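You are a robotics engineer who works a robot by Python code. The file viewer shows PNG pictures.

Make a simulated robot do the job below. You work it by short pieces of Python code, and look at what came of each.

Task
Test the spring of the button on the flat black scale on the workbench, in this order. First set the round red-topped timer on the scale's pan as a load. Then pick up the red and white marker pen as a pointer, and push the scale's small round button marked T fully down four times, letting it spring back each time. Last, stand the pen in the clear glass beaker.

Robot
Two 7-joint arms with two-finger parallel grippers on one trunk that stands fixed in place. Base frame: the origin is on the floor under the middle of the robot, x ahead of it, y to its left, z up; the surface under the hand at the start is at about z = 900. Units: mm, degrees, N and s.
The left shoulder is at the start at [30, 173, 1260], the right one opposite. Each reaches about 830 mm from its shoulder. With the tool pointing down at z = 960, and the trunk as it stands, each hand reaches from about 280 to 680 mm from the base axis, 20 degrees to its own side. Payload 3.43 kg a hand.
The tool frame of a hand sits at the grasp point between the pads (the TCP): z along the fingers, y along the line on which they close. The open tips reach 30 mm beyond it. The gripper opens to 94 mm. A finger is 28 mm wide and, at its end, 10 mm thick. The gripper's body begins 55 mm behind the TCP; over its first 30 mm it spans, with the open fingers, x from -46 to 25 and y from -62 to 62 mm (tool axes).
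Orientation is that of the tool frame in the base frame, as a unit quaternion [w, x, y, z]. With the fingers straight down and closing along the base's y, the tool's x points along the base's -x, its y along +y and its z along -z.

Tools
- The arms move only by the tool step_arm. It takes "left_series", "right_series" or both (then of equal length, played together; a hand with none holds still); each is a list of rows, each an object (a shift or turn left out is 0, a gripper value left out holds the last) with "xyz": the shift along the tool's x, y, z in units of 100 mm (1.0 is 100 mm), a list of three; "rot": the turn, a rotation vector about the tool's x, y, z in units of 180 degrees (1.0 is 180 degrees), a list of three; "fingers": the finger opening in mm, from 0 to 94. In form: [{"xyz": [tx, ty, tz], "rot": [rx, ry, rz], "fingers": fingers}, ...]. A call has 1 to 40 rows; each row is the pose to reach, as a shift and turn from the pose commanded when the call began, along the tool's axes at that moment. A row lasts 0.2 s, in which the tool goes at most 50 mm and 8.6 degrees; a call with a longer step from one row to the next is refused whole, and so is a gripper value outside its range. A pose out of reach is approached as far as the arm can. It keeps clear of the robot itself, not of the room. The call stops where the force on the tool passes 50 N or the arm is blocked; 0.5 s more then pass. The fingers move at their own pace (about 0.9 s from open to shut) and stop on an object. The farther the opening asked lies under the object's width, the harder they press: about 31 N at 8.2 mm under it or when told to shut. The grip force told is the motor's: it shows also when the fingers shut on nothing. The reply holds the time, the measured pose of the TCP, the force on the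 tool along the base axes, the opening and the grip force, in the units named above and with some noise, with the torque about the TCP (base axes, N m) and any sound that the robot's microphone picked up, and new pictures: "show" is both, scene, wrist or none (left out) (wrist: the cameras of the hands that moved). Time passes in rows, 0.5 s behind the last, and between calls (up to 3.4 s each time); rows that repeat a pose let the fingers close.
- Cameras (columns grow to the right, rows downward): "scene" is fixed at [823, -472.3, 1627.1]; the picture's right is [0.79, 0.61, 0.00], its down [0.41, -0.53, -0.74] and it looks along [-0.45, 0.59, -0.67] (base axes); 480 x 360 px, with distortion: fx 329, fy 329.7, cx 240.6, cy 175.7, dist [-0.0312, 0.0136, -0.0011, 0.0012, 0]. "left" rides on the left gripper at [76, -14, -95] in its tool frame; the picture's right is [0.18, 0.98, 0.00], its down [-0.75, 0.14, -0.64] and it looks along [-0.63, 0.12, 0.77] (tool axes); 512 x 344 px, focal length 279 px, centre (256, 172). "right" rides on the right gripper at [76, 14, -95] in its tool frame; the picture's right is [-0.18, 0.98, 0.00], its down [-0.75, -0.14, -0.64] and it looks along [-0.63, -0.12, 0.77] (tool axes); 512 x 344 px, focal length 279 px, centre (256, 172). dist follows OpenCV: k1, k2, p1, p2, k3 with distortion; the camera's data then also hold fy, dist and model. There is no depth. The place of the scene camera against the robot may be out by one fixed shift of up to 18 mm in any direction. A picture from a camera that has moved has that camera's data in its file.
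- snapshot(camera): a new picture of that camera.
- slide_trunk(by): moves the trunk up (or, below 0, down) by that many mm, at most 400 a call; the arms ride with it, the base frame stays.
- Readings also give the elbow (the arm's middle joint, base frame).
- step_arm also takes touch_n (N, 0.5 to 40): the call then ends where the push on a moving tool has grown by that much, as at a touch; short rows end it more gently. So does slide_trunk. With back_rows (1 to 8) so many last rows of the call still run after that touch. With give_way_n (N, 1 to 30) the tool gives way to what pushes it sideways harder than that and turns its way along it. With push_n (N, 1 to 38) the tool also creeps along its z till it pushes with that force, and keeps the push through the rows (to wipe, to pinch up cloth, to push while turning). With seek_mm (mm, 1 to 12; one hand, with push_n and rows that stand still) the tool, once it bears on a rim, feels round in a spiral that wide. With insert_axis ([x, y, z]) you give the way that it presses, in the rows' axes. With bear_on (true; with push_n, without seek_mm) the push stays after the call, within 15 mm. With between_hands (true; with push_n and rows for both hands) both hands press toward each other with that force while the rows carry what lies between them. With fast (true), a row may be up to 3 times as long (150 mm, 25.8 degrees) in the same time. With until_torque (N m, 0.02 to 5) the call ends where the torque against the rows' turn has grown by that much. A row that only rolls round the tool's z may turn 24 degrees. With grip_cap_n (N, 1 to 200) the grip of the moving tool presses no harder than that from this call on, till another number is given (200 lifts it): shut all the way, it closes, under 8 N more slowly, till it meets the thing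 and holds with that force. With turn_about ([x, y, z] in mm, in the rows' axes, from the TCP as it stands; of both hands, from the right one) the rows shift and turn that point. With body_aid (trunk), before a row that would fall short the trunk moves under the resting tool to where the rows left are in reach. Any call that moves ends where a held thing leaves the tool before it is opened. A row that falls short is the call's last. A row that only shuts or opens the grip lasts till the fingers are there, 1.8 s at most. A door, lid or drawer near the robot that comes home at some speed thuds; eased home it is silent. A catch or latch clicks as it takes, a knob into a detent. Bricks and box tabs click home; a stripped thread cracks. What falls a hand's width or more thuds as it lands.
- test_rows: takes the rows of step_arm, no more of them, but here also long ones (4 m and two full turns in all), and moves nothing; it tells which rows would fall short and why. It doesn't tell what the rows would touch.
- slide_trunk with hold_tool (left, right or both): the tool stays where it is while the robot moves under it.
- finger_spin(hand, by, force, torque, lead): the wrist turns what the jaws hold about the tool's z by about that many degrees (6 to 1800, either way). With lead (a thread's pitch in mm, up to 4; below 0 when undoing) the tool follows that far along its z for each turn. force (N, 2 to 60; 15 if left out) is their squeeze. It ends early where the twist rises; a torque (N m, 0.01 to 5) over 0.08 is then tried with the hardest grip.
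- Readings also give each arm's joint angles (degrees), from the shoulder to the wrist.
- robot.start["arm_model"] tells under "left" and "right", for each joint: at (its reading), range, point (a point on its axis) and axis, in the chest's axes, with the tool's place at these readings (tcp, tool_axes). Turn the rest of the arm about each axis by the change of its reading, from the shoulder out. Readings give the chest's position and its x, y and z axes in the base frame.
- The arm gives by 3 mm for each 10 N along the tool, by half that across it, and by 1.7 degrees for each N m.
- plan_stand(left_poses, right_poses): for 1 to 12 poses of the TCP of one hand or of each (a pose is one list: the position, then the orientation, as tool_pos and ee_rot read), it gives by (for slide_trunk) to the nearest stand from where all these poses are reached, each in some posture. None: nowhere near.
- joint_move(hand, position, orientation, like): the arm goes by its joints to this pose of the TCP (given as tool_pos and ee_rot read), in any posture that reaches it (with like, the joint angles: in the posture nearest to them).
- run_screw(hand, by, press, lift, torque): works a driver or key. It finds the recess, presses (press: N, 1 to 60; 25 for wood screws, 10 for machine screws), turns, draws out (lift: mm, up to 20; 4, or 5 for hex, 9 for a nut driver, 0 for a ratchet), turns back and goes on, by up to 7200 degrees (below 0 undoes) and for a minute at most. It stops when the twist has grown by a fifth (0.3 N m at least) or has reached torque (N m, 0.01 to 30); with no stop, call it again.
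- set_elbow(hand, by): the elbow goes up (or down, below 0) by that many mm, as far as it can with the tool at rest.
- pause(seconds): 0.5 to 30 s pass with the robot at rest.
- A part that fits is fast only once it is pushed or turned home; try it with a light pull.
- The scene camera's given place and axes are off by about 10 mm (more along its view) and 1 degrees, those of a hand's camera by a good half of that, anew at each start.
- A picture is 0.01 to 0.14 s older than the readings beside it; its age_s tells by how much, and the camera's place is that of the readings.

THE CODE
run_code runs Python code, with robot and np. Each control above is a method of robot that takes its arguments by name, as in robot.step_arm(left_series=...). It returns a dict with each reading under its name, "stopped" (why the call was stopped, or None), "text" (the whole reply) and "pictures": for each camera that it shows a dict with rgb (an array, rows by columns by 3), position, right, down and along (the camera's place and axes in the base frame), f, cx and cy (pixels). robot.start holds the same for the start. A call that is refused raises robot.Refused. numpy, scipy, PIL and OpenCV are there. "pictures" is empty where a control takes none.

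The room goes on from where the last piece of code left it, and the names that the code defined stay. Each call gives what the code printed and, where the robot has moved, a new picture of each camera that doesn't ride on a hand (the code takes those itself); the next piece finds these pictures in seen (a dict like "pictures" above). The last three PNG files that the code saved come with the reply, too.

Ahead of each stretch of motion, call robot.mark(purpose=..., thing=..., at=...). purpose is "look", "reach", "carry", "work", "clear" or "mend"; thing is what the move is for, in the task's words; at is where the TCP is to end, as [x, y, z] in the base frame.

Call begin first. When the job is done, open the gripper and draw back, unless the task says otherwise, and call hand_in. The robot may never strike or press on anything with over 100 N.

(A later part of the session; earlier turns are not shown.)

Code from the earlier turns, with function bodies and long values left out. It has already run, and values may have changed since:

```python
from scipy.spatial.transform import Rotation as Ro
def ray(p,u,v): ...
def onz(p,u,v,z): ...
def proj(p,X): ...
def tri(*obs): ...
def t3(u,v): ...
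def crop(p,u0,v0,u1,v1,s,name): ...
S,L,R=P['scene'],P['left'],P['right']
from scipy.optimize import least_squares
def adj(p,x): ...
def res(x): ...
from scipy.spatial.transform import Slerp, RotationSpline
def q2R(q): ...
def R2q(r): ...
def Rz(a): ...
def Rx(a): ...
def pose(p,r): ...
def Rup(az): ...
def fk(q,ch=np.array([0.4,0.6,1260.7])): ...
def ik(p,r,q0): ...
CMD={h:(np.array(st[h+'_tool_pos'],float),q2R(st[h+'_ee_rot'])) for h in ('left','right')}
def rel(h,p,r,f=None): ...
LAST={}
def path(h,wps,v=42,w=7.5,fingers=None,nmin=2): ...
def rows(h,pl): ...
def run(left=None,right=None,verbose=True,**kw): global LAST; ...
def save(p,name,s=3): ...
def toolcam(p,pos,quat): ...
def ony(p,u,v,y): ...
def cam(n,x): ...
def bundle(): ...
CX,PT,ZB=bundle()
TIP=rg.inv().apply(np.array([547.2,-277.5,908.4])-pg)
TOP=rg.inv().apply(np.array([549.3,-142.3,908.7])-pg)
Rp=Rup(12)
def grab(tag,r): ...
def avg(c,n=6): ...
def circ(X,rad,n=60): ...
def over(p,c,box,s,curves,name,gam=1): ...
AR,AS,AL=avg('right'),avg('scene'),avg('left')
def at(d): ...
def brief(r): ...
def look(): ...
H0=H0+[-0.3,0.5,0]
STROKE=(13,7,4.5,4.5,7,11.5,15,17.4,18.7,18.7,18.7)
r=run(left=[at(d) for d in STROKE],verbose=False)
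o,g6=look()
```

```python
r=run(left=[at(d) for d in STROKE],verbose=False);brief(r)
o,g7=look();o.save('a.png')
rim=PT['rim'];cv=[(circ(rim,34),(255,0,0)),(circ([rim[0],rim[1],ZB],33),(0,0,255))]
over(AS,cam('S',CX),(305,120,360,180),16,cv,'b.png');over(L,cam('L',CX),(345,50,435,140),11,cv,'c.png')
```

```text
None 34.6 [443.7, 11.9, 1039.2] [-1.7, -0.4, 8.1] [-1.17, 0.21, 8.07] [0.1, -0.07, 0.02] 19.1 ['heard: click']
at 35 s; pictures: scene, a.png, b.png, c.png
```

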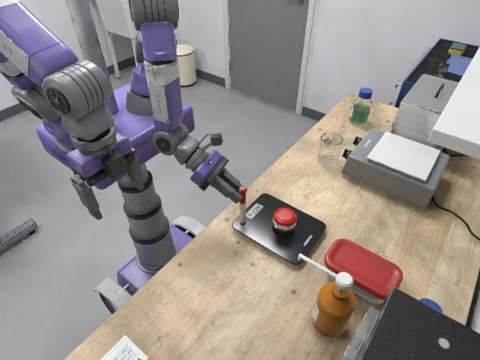

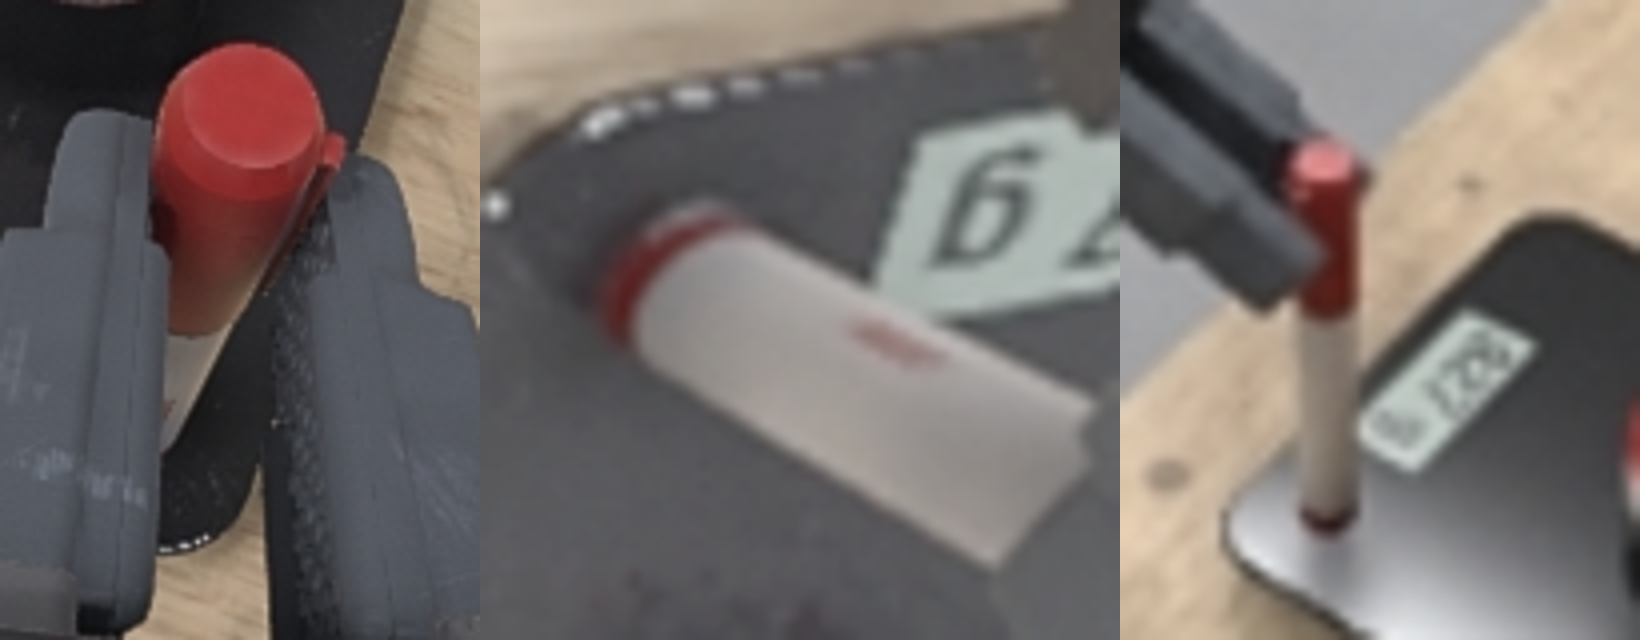

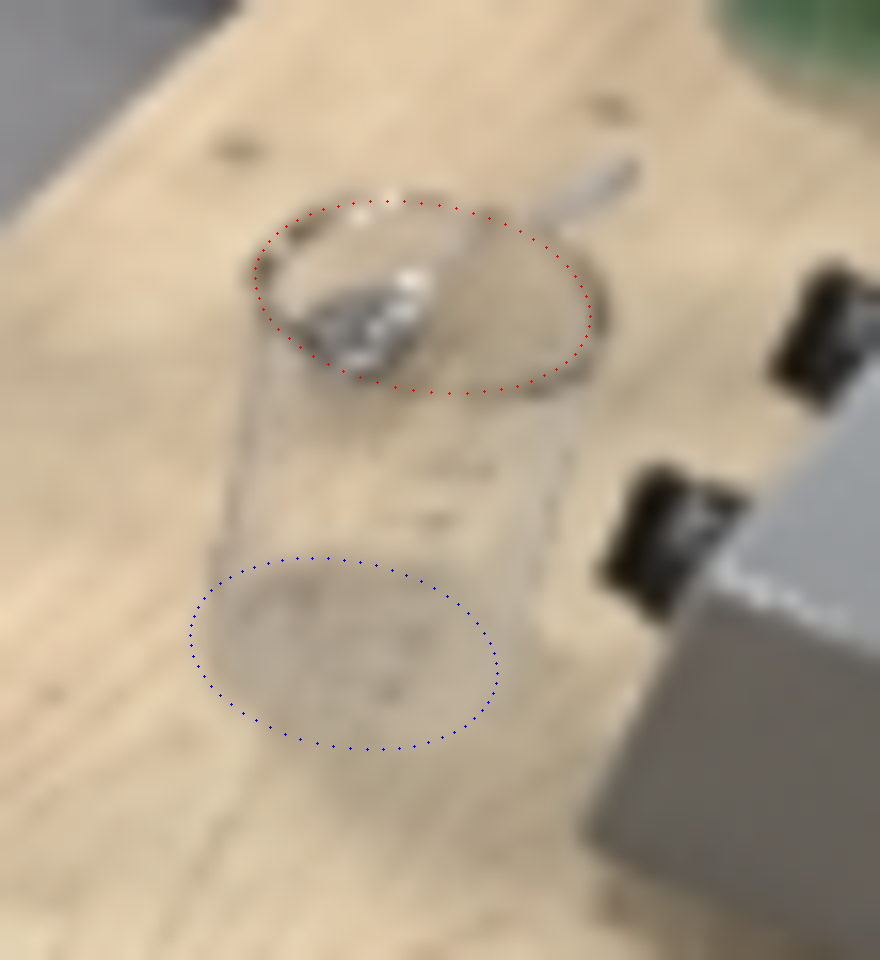

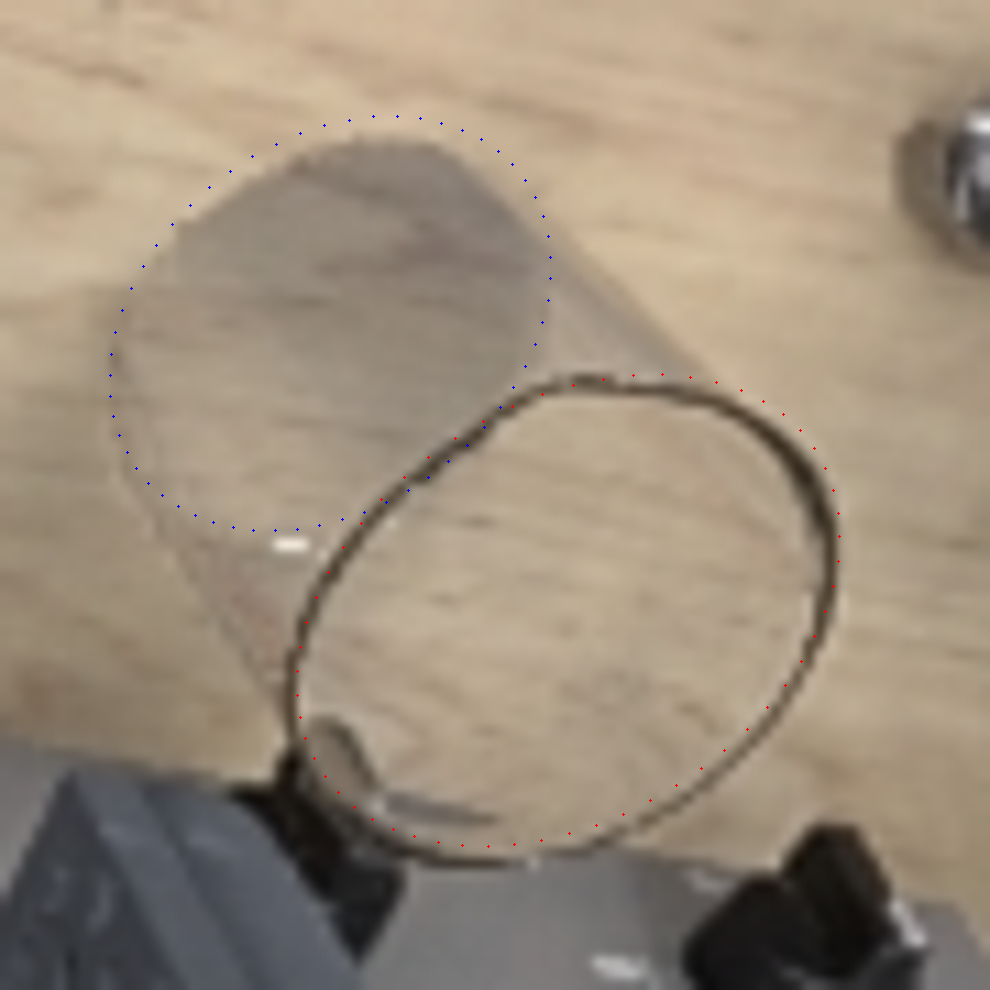

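```python
AZ=50;u=np.array([np.cos(np.radians(AZ)),np.sin(np.radians(AZ)),0])
Rb=Ro.from_rotvec(np.cross([0,0,1],u)*np.radians(9))*Rup(AZ)
ax=Rb.apply(TOP-TIP);ax/=np.linalg.norm(ax);print(ax.round(3).tolist())
BK=np.array([525,430,0.])
p0=CMD['left'][0].copy();print(p0,LAST['left_tool_pos'])
hi=BK+u*2+[0,0,1012]-Rb.apply(TIP);lo=BK+u*2+[0,0,902]-Rb.apply(TIP)
sl=Slerp([0,1],Ro.concatenate([Rp,Rb]))
pl=[at(13)]+path('left',[(p0+[0,0,45],Rp),([465,130,1150],sl(.3)),([505,350,1180],sl(.85)),(hi,Rb)])
for p,rr,_ in pl:print(p,'tip',p+rr.apply(TIP))
t=robot.test_rows(left_series=rows('left',pl+[((hi+lo)/2,Rb,None),(lo,Rb,None),(lo-u*80+[0,0,110],Rb,None)]));print(t['text'])
if t['text'].startswith('every'):
    robot.mark(purpose='carry',thing='red and white marker pen',at=lo.tolist())
    r=run(left=pl);g=grab('8',r);save(g['L'],'a.png');crop(g['S'],290,70,380,180,9,'b.png');crop(g['R'],422,20,512,110,6,'c.png')
```

```text
[0.102, 0.119, 0.988]
[ 444.1   13.5 1038.5] [443.7, 11.9, 1039.2]
[ 444.1   13.5 1044.2] tip [469.5  20.9 921.7]
[ 444.1   13.5 1048.4] tip [469.5  20.9 925.9]
[ 444.1   13.5 1075.6] tip [469.5  20.9 953.1]
[ 445.7   22.6 1102.5] tip [469.7  30.4 979.8]
[ 451.6   55.7 1124.5] tip [ 473.8   63.9 1001.5]
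[ 459.4   99.  1141.3] tip [ 479.7  107.6 1017.9]
[ 466.4  138.  1151.9] tip [ 484.7  146.7 1028.2]
[ 472.9  174.7 1159.9] tip [ 489.   183.6 1035.9]
[ 479.5  213.1 1167. ] tip [ 493.4  221.9 1042.7]
[ 486.2  252.  1172.8] tip [ 498.   260.7 1048.3]
[ 493.2  290.6 1177.1] tip [ 502.9  299.1 1052.4]
[ 500.4  327.9 1179.6] tip [ 508.   335.9 1054.7]
[ 507.9  363.  1178.2] tip [ 513.6  370.5 1053.2]
[ 515.8  396.1 1160.5] tip [ 520.1  403.1 1035.4]
[ 521.4  417.8 1143. ] tip [ 524.7  424.5 1017.9]
[ 523.3  425.  1137.1] tip [ 526.3  431.5 1012. ]
every row is in reach
clock: 38.2
left_tool_pos: [523.0, 424.4, 1134.0]
left_ee_rot: [-0.172, 0.828, 0.386, 0.368]
left_ft_force: [0.1, -0.7, -0.2]
left_moment: [-0.02, -0.01, -0.02]
left_opening: 19.1
left_finger_force: 30.8
left_joint angles: [-15.3, 37.9, -42.4, 109.0, -112.1, 20.2, -40.6]
left_elbow: [245.4, 220.0, 1496.5]
right_tool_pos: [369.2, -251.1, 1199.9]
right_ee_rot: [0.0, 0.001, 1.0, 0.001]
right_ft_force: [-0.7, 0.8, -0.1]
right_moment: [-0.02, -0.01, 0.02]
right_opening: 87.6
right_finger_force: 0.1
right_joint angles: [-1.0, 8.4, -5.6, 118.8, -23.9, 53.7, 10.1]
right_elbow: [112.6, -284.1, 1555.7]
left joints allow a turn about the tool's z of: [190.0, -230.0]
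trunk travel left (down, up): [-378.0, 32.0]
chest position: [-0.4, 0.2, 1260.5]
chest axes: [[1.0, 0.0, 0.0001], [0.0, 1.0, -0.0001], [-0.0001, 0.0001, 1.0]]
at 38 s; pictures: scene, a.png, b.png, c.png
```

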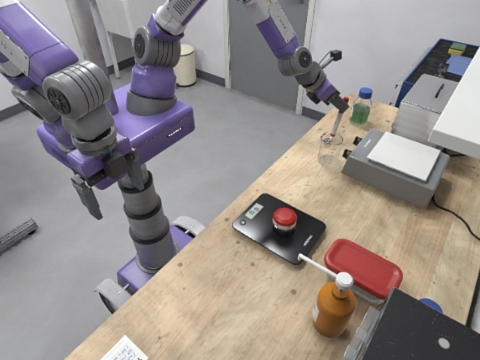

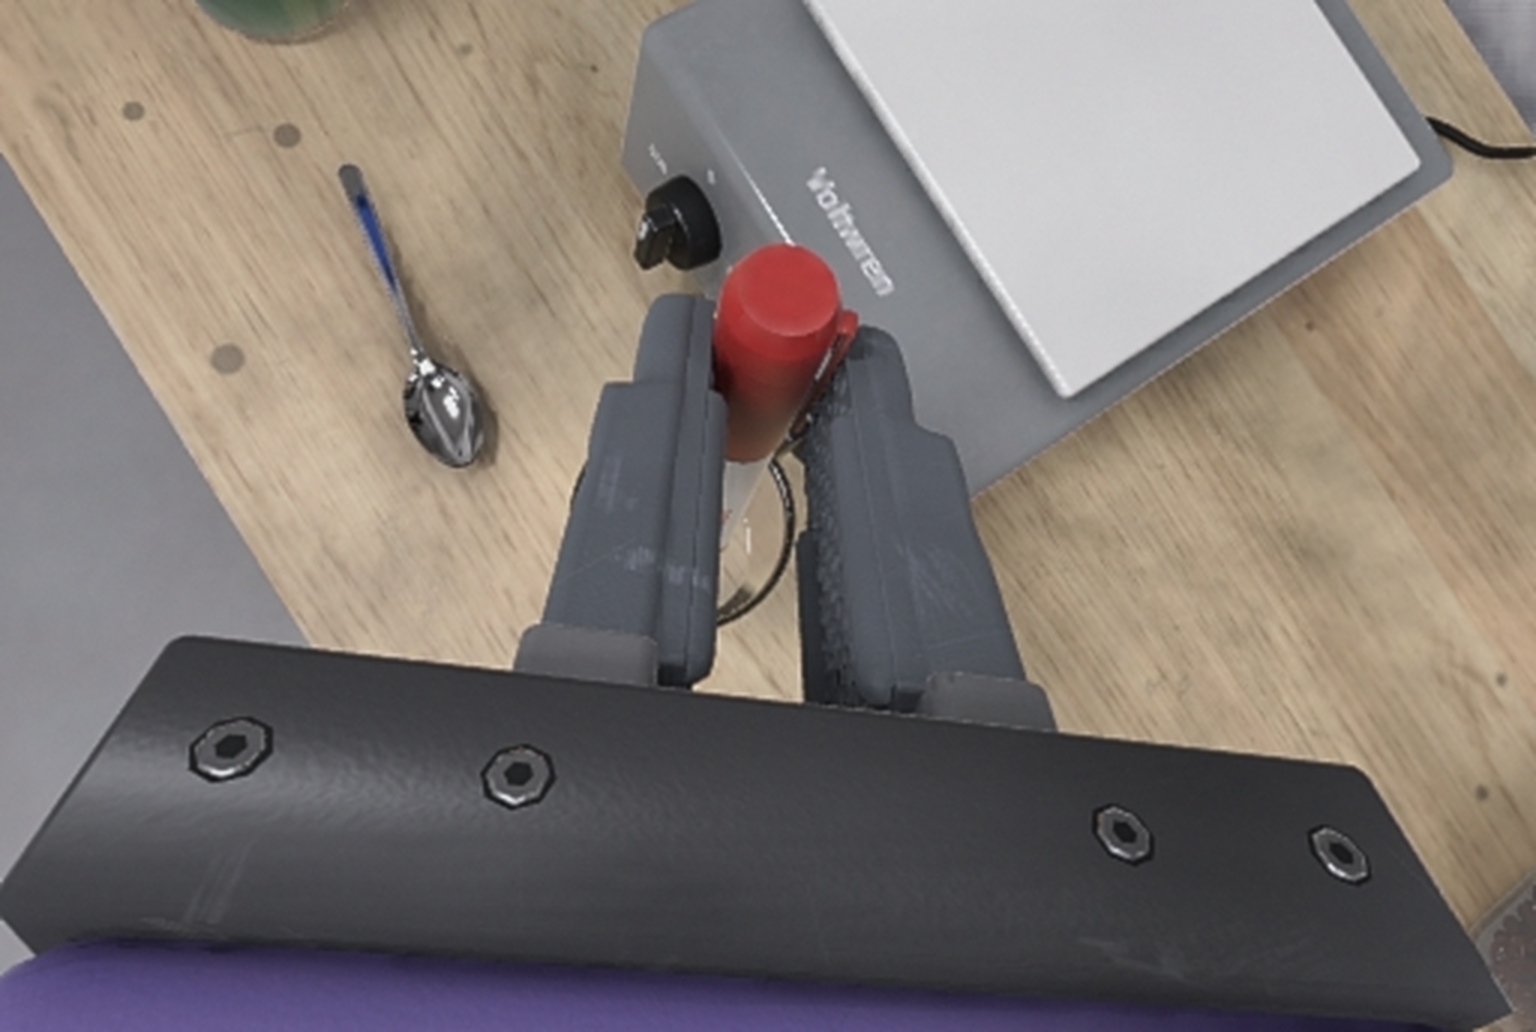

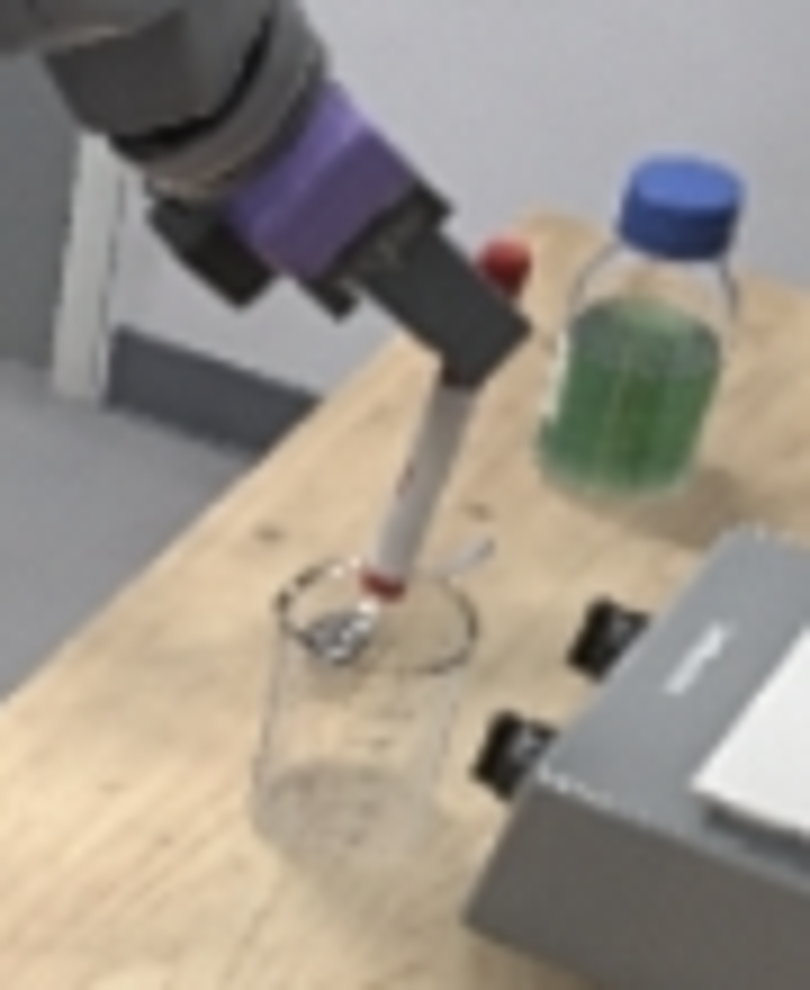

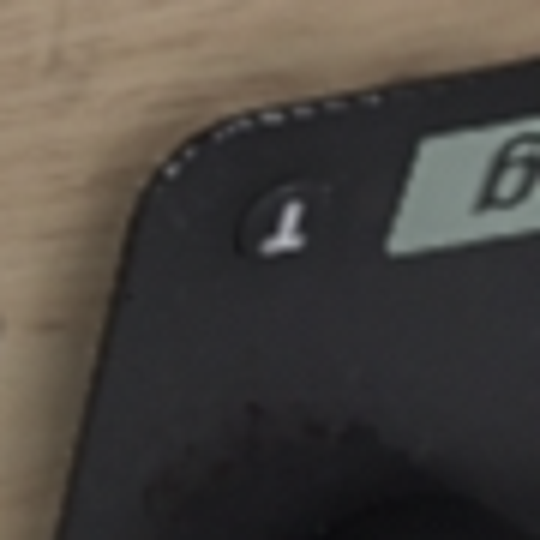

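```python
c=cam('L8',CX);pts=np.array([onz(c,*t3(*a),994.5) for a in [(774,465),(790,520),(776,577),(745,609),(720,621),(577,490)]])
f=least_squares(lambda x:np.linalg.norm(pts[:,:2]-x[:2],axis=1)-x[2],[525,430,34]);print(f.x,f.fun)
tip=np.array(r['left_tool_pos'])+q2R(r['left_ee_rot']).apply(TIP);print(tip)
RC=f.x[:2]
```

```text
[525.8 437.3  33.5] [-0.1 -0.1  0.3  0.1 -0.3  0.1]
[ 525.8  430.9 1008.9]
at 38 s; pictures: none, as the robot has not moved
```

```python
p0=CMD['left'][0].copy();p1=p0+[0.3,5.8,-100]
r=run(left=path('left',[(p0+[0.2,4,-45],Rb),(p1,Rb)],v=24),verbose=False);brief(r)
if not r['stopped'] and np.linalg.norm(r['left_ft_force'])<2.5:
    r=run(left=[(p1-[0,0,d],Rb,None) for d in np.arange(1.5,15.1,1.5)],touch_n=2.5,verbose=False);brief(r)
g=grab('9',r);save(g['L'],'a.png',2);crop(g['S'],290,90,380,180,10,'b.png')
print(np.array(r['left_tool_pos'])+q2R(r['left_ee_rot']).apply(TIP))
```

```text
None 39.7 [524.0, 430.2, 1034.2] [-0.2, 0.4, -0.2] None [0.01, 0.03, 0.0] 19.1 []
stopped in row 6 (left hand): the force on the tool changed by as much as was asked; the commanded pose now lies on the row's line, as far along as the tool got 41.4 [524.5, 429.5, 1028.4] [-0.6, 0.3, 0.1] None [0.03, -0.01, 0.01] 19.1 ["stopped in row 6 (left hand): the force on the tool changed by as much as was asked; the commanded pose now lies on the row's line, as far along as the tool got"]
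[527.5 436.  903.3]
at 41 s; pictures: scene, a.png, b.png
```

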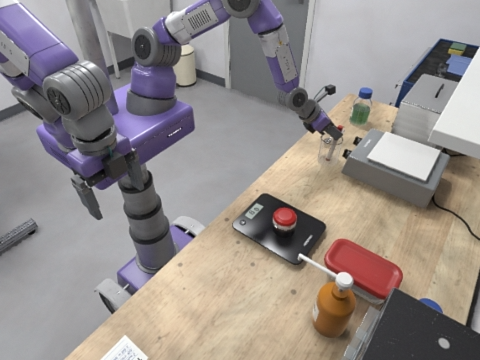

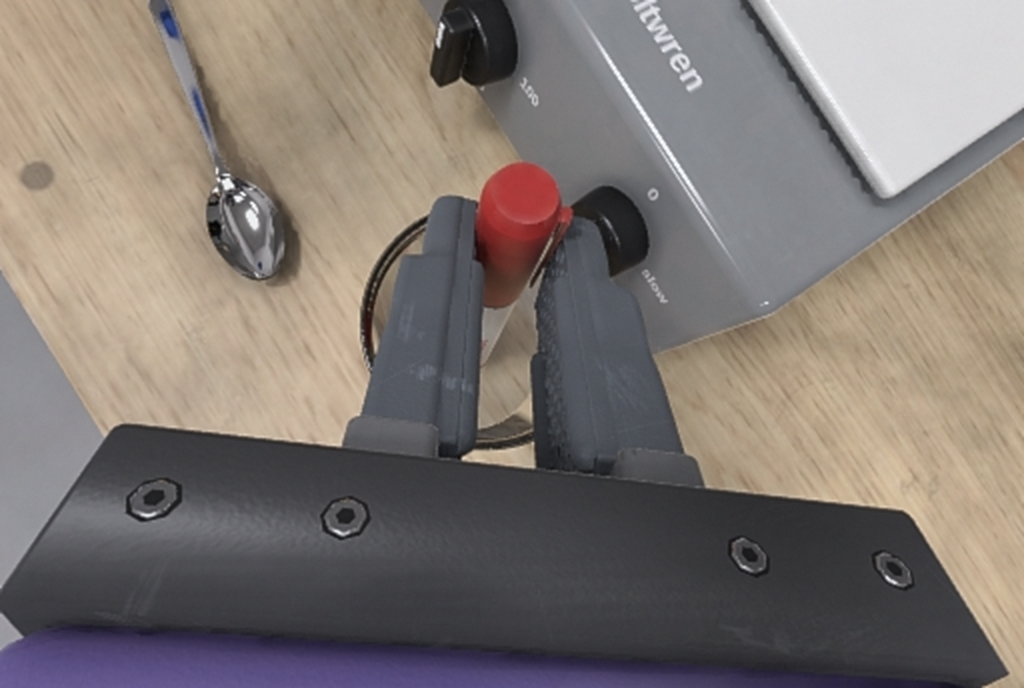

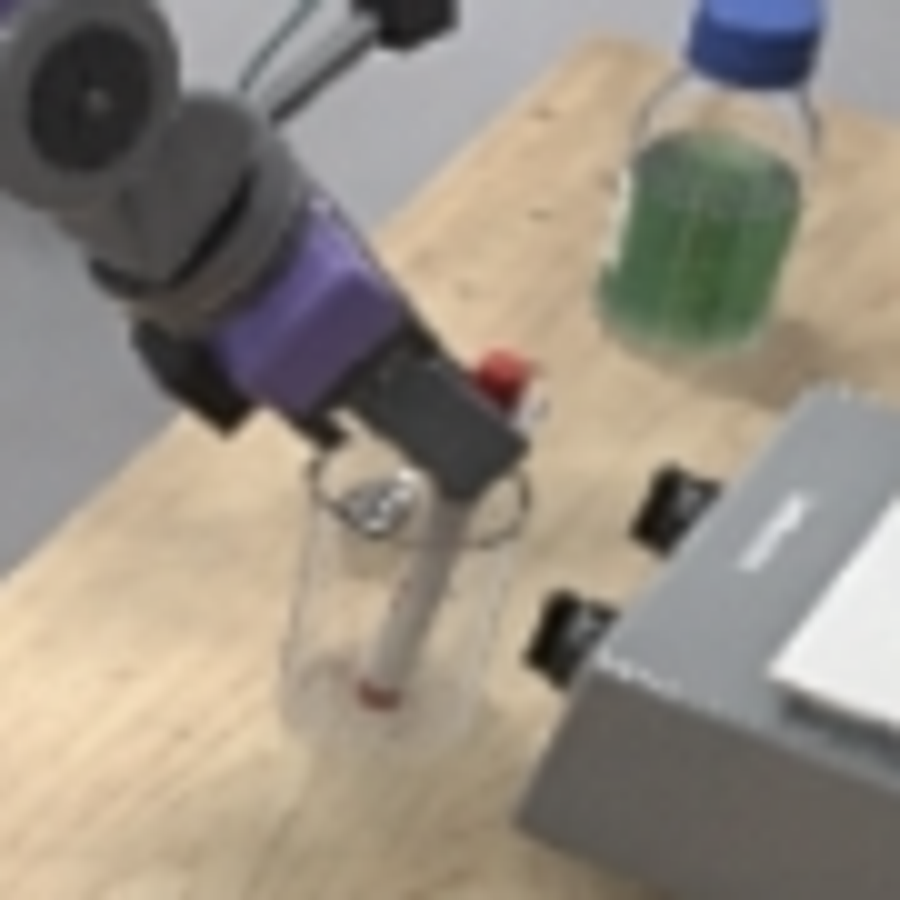

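```python
p0=CMD['left'][0].copy();r0=CMD['left'][1];zt=r0.apply([0,0,1])
end=p0-zt*130+[0,0,45]
robot.mark(purpose='clear',thing='red and white marker pen',at=end.tolist())
pl=path('left',[(p0-zt*45+[0,0,3],r0),(end,r0)],v=30)
pl=[(p0,r0,38)]+[(p,rr,38 if np.linalg.norm(p-p0)<45 else 80) for p,rr,_ in pl]
r=run(left=pl)
g=grab('10',r);save(g['L'],'a.png',2);crop(g['S'],290,90,380,180,10,'b.png');save(g['S'],'c.png')
```

```text
clock: 43.8
left_tool_pos: [462.5, 356.7, 1161.0]
left_ee_rot: [-0.17, 0.828, 0.385, 0.37]
left_ft_force: [-0.4, 0.2, 0.5]
left_moment: [0.03, -0.04, -0.02]
left_opening: 80.0
left_finger_force: 0.1
left_joint angles: [-21.6, 24.5, -34.8, 126.6, -110.8, 35.1, -41.2]
left_elbow: [184.9, 234.2, 1539.1]
right_tool_pos: [369.8, -251.2, 1200.5]
right_ee_rot: [0.0, 0.001, 1.0, 0.001]
right_ft_force: [1.0, -0.1, -0.3]
right_moment: [0.02, 0.02, 0.04]
right_opening: 87.6
right_finger_force: 0.0
right_joint angles: [-1.0, 8.5, -5.6, 118.8, -23.9, 53.7, 10.1]
right_elbow: [112.2, -282.9, 1556.1]
left joints allow a turn about the tool's z of: [200.0, -220.0]
trunk travel left (down, up): [-378.0, 32.0]
chest position: [-0.1, -0.8, 1261.1]
chest axes: [[1.0, 0.0, 0.0001], [0.0, 1.0, 0.0], [-0.0001, 0.0, 1.0]]
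at 44 s; pictures: scene, a.png, b.png, c.png
```

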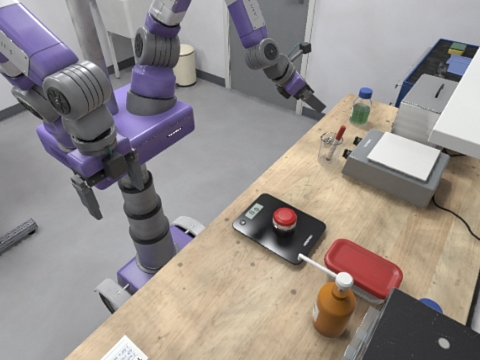

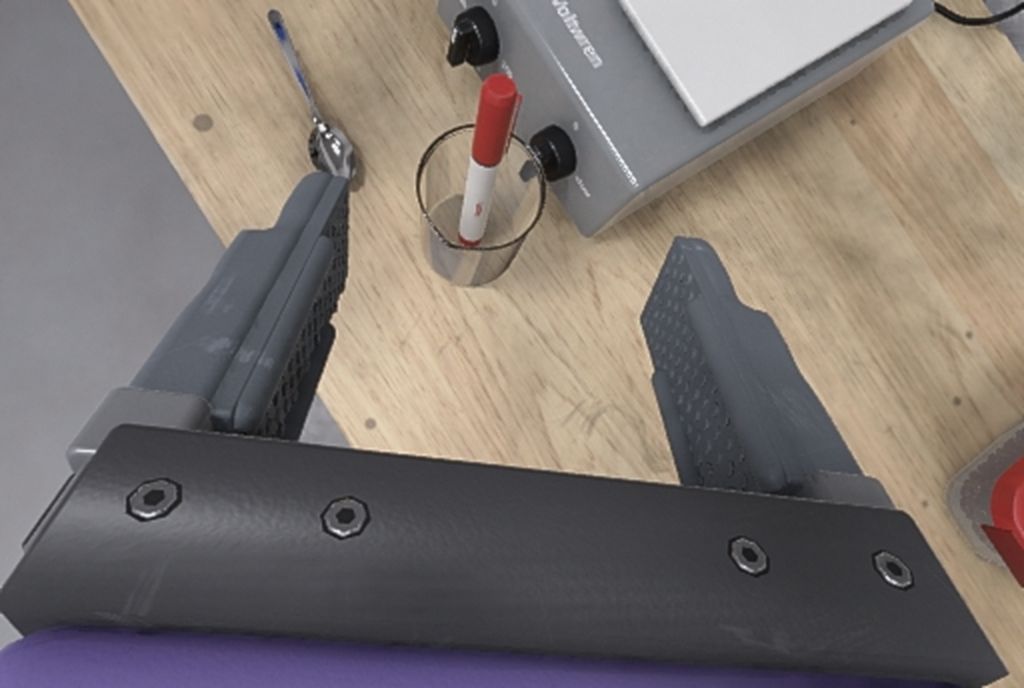

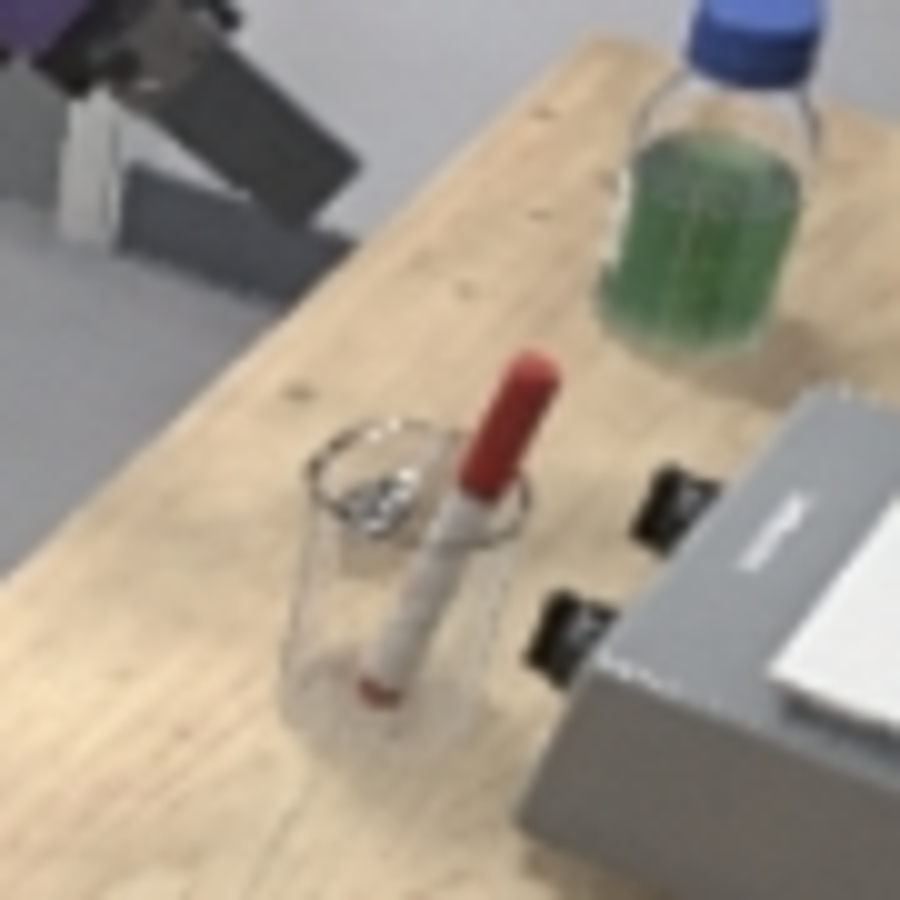

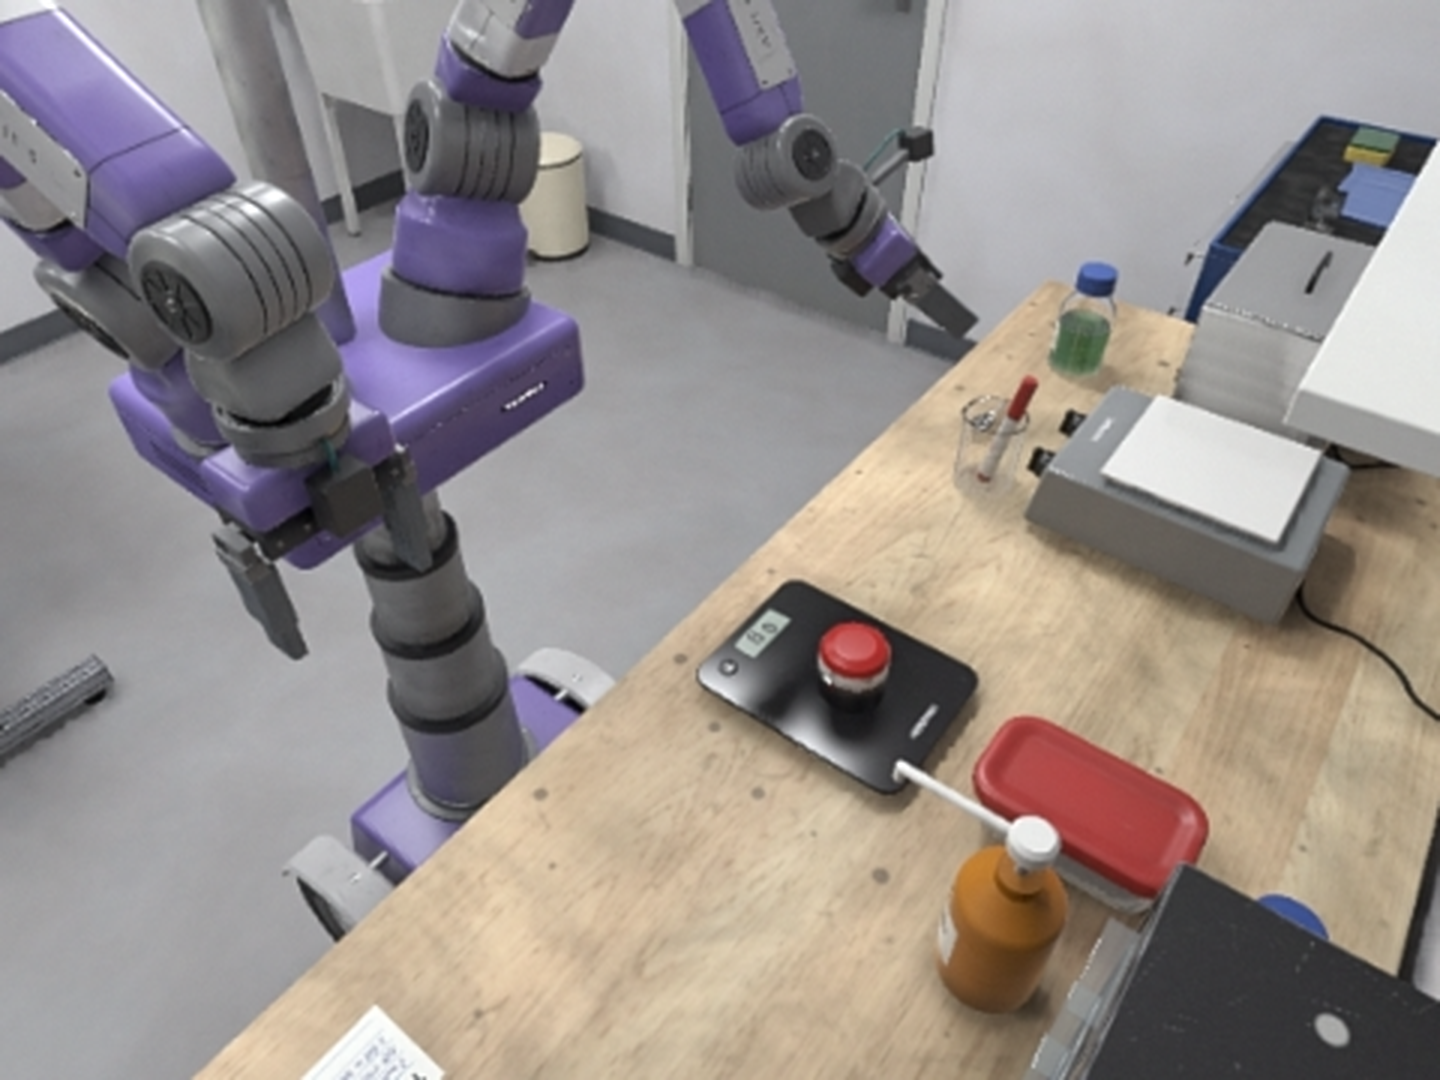

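Request:
hand_in()

```text
Handed in.
```

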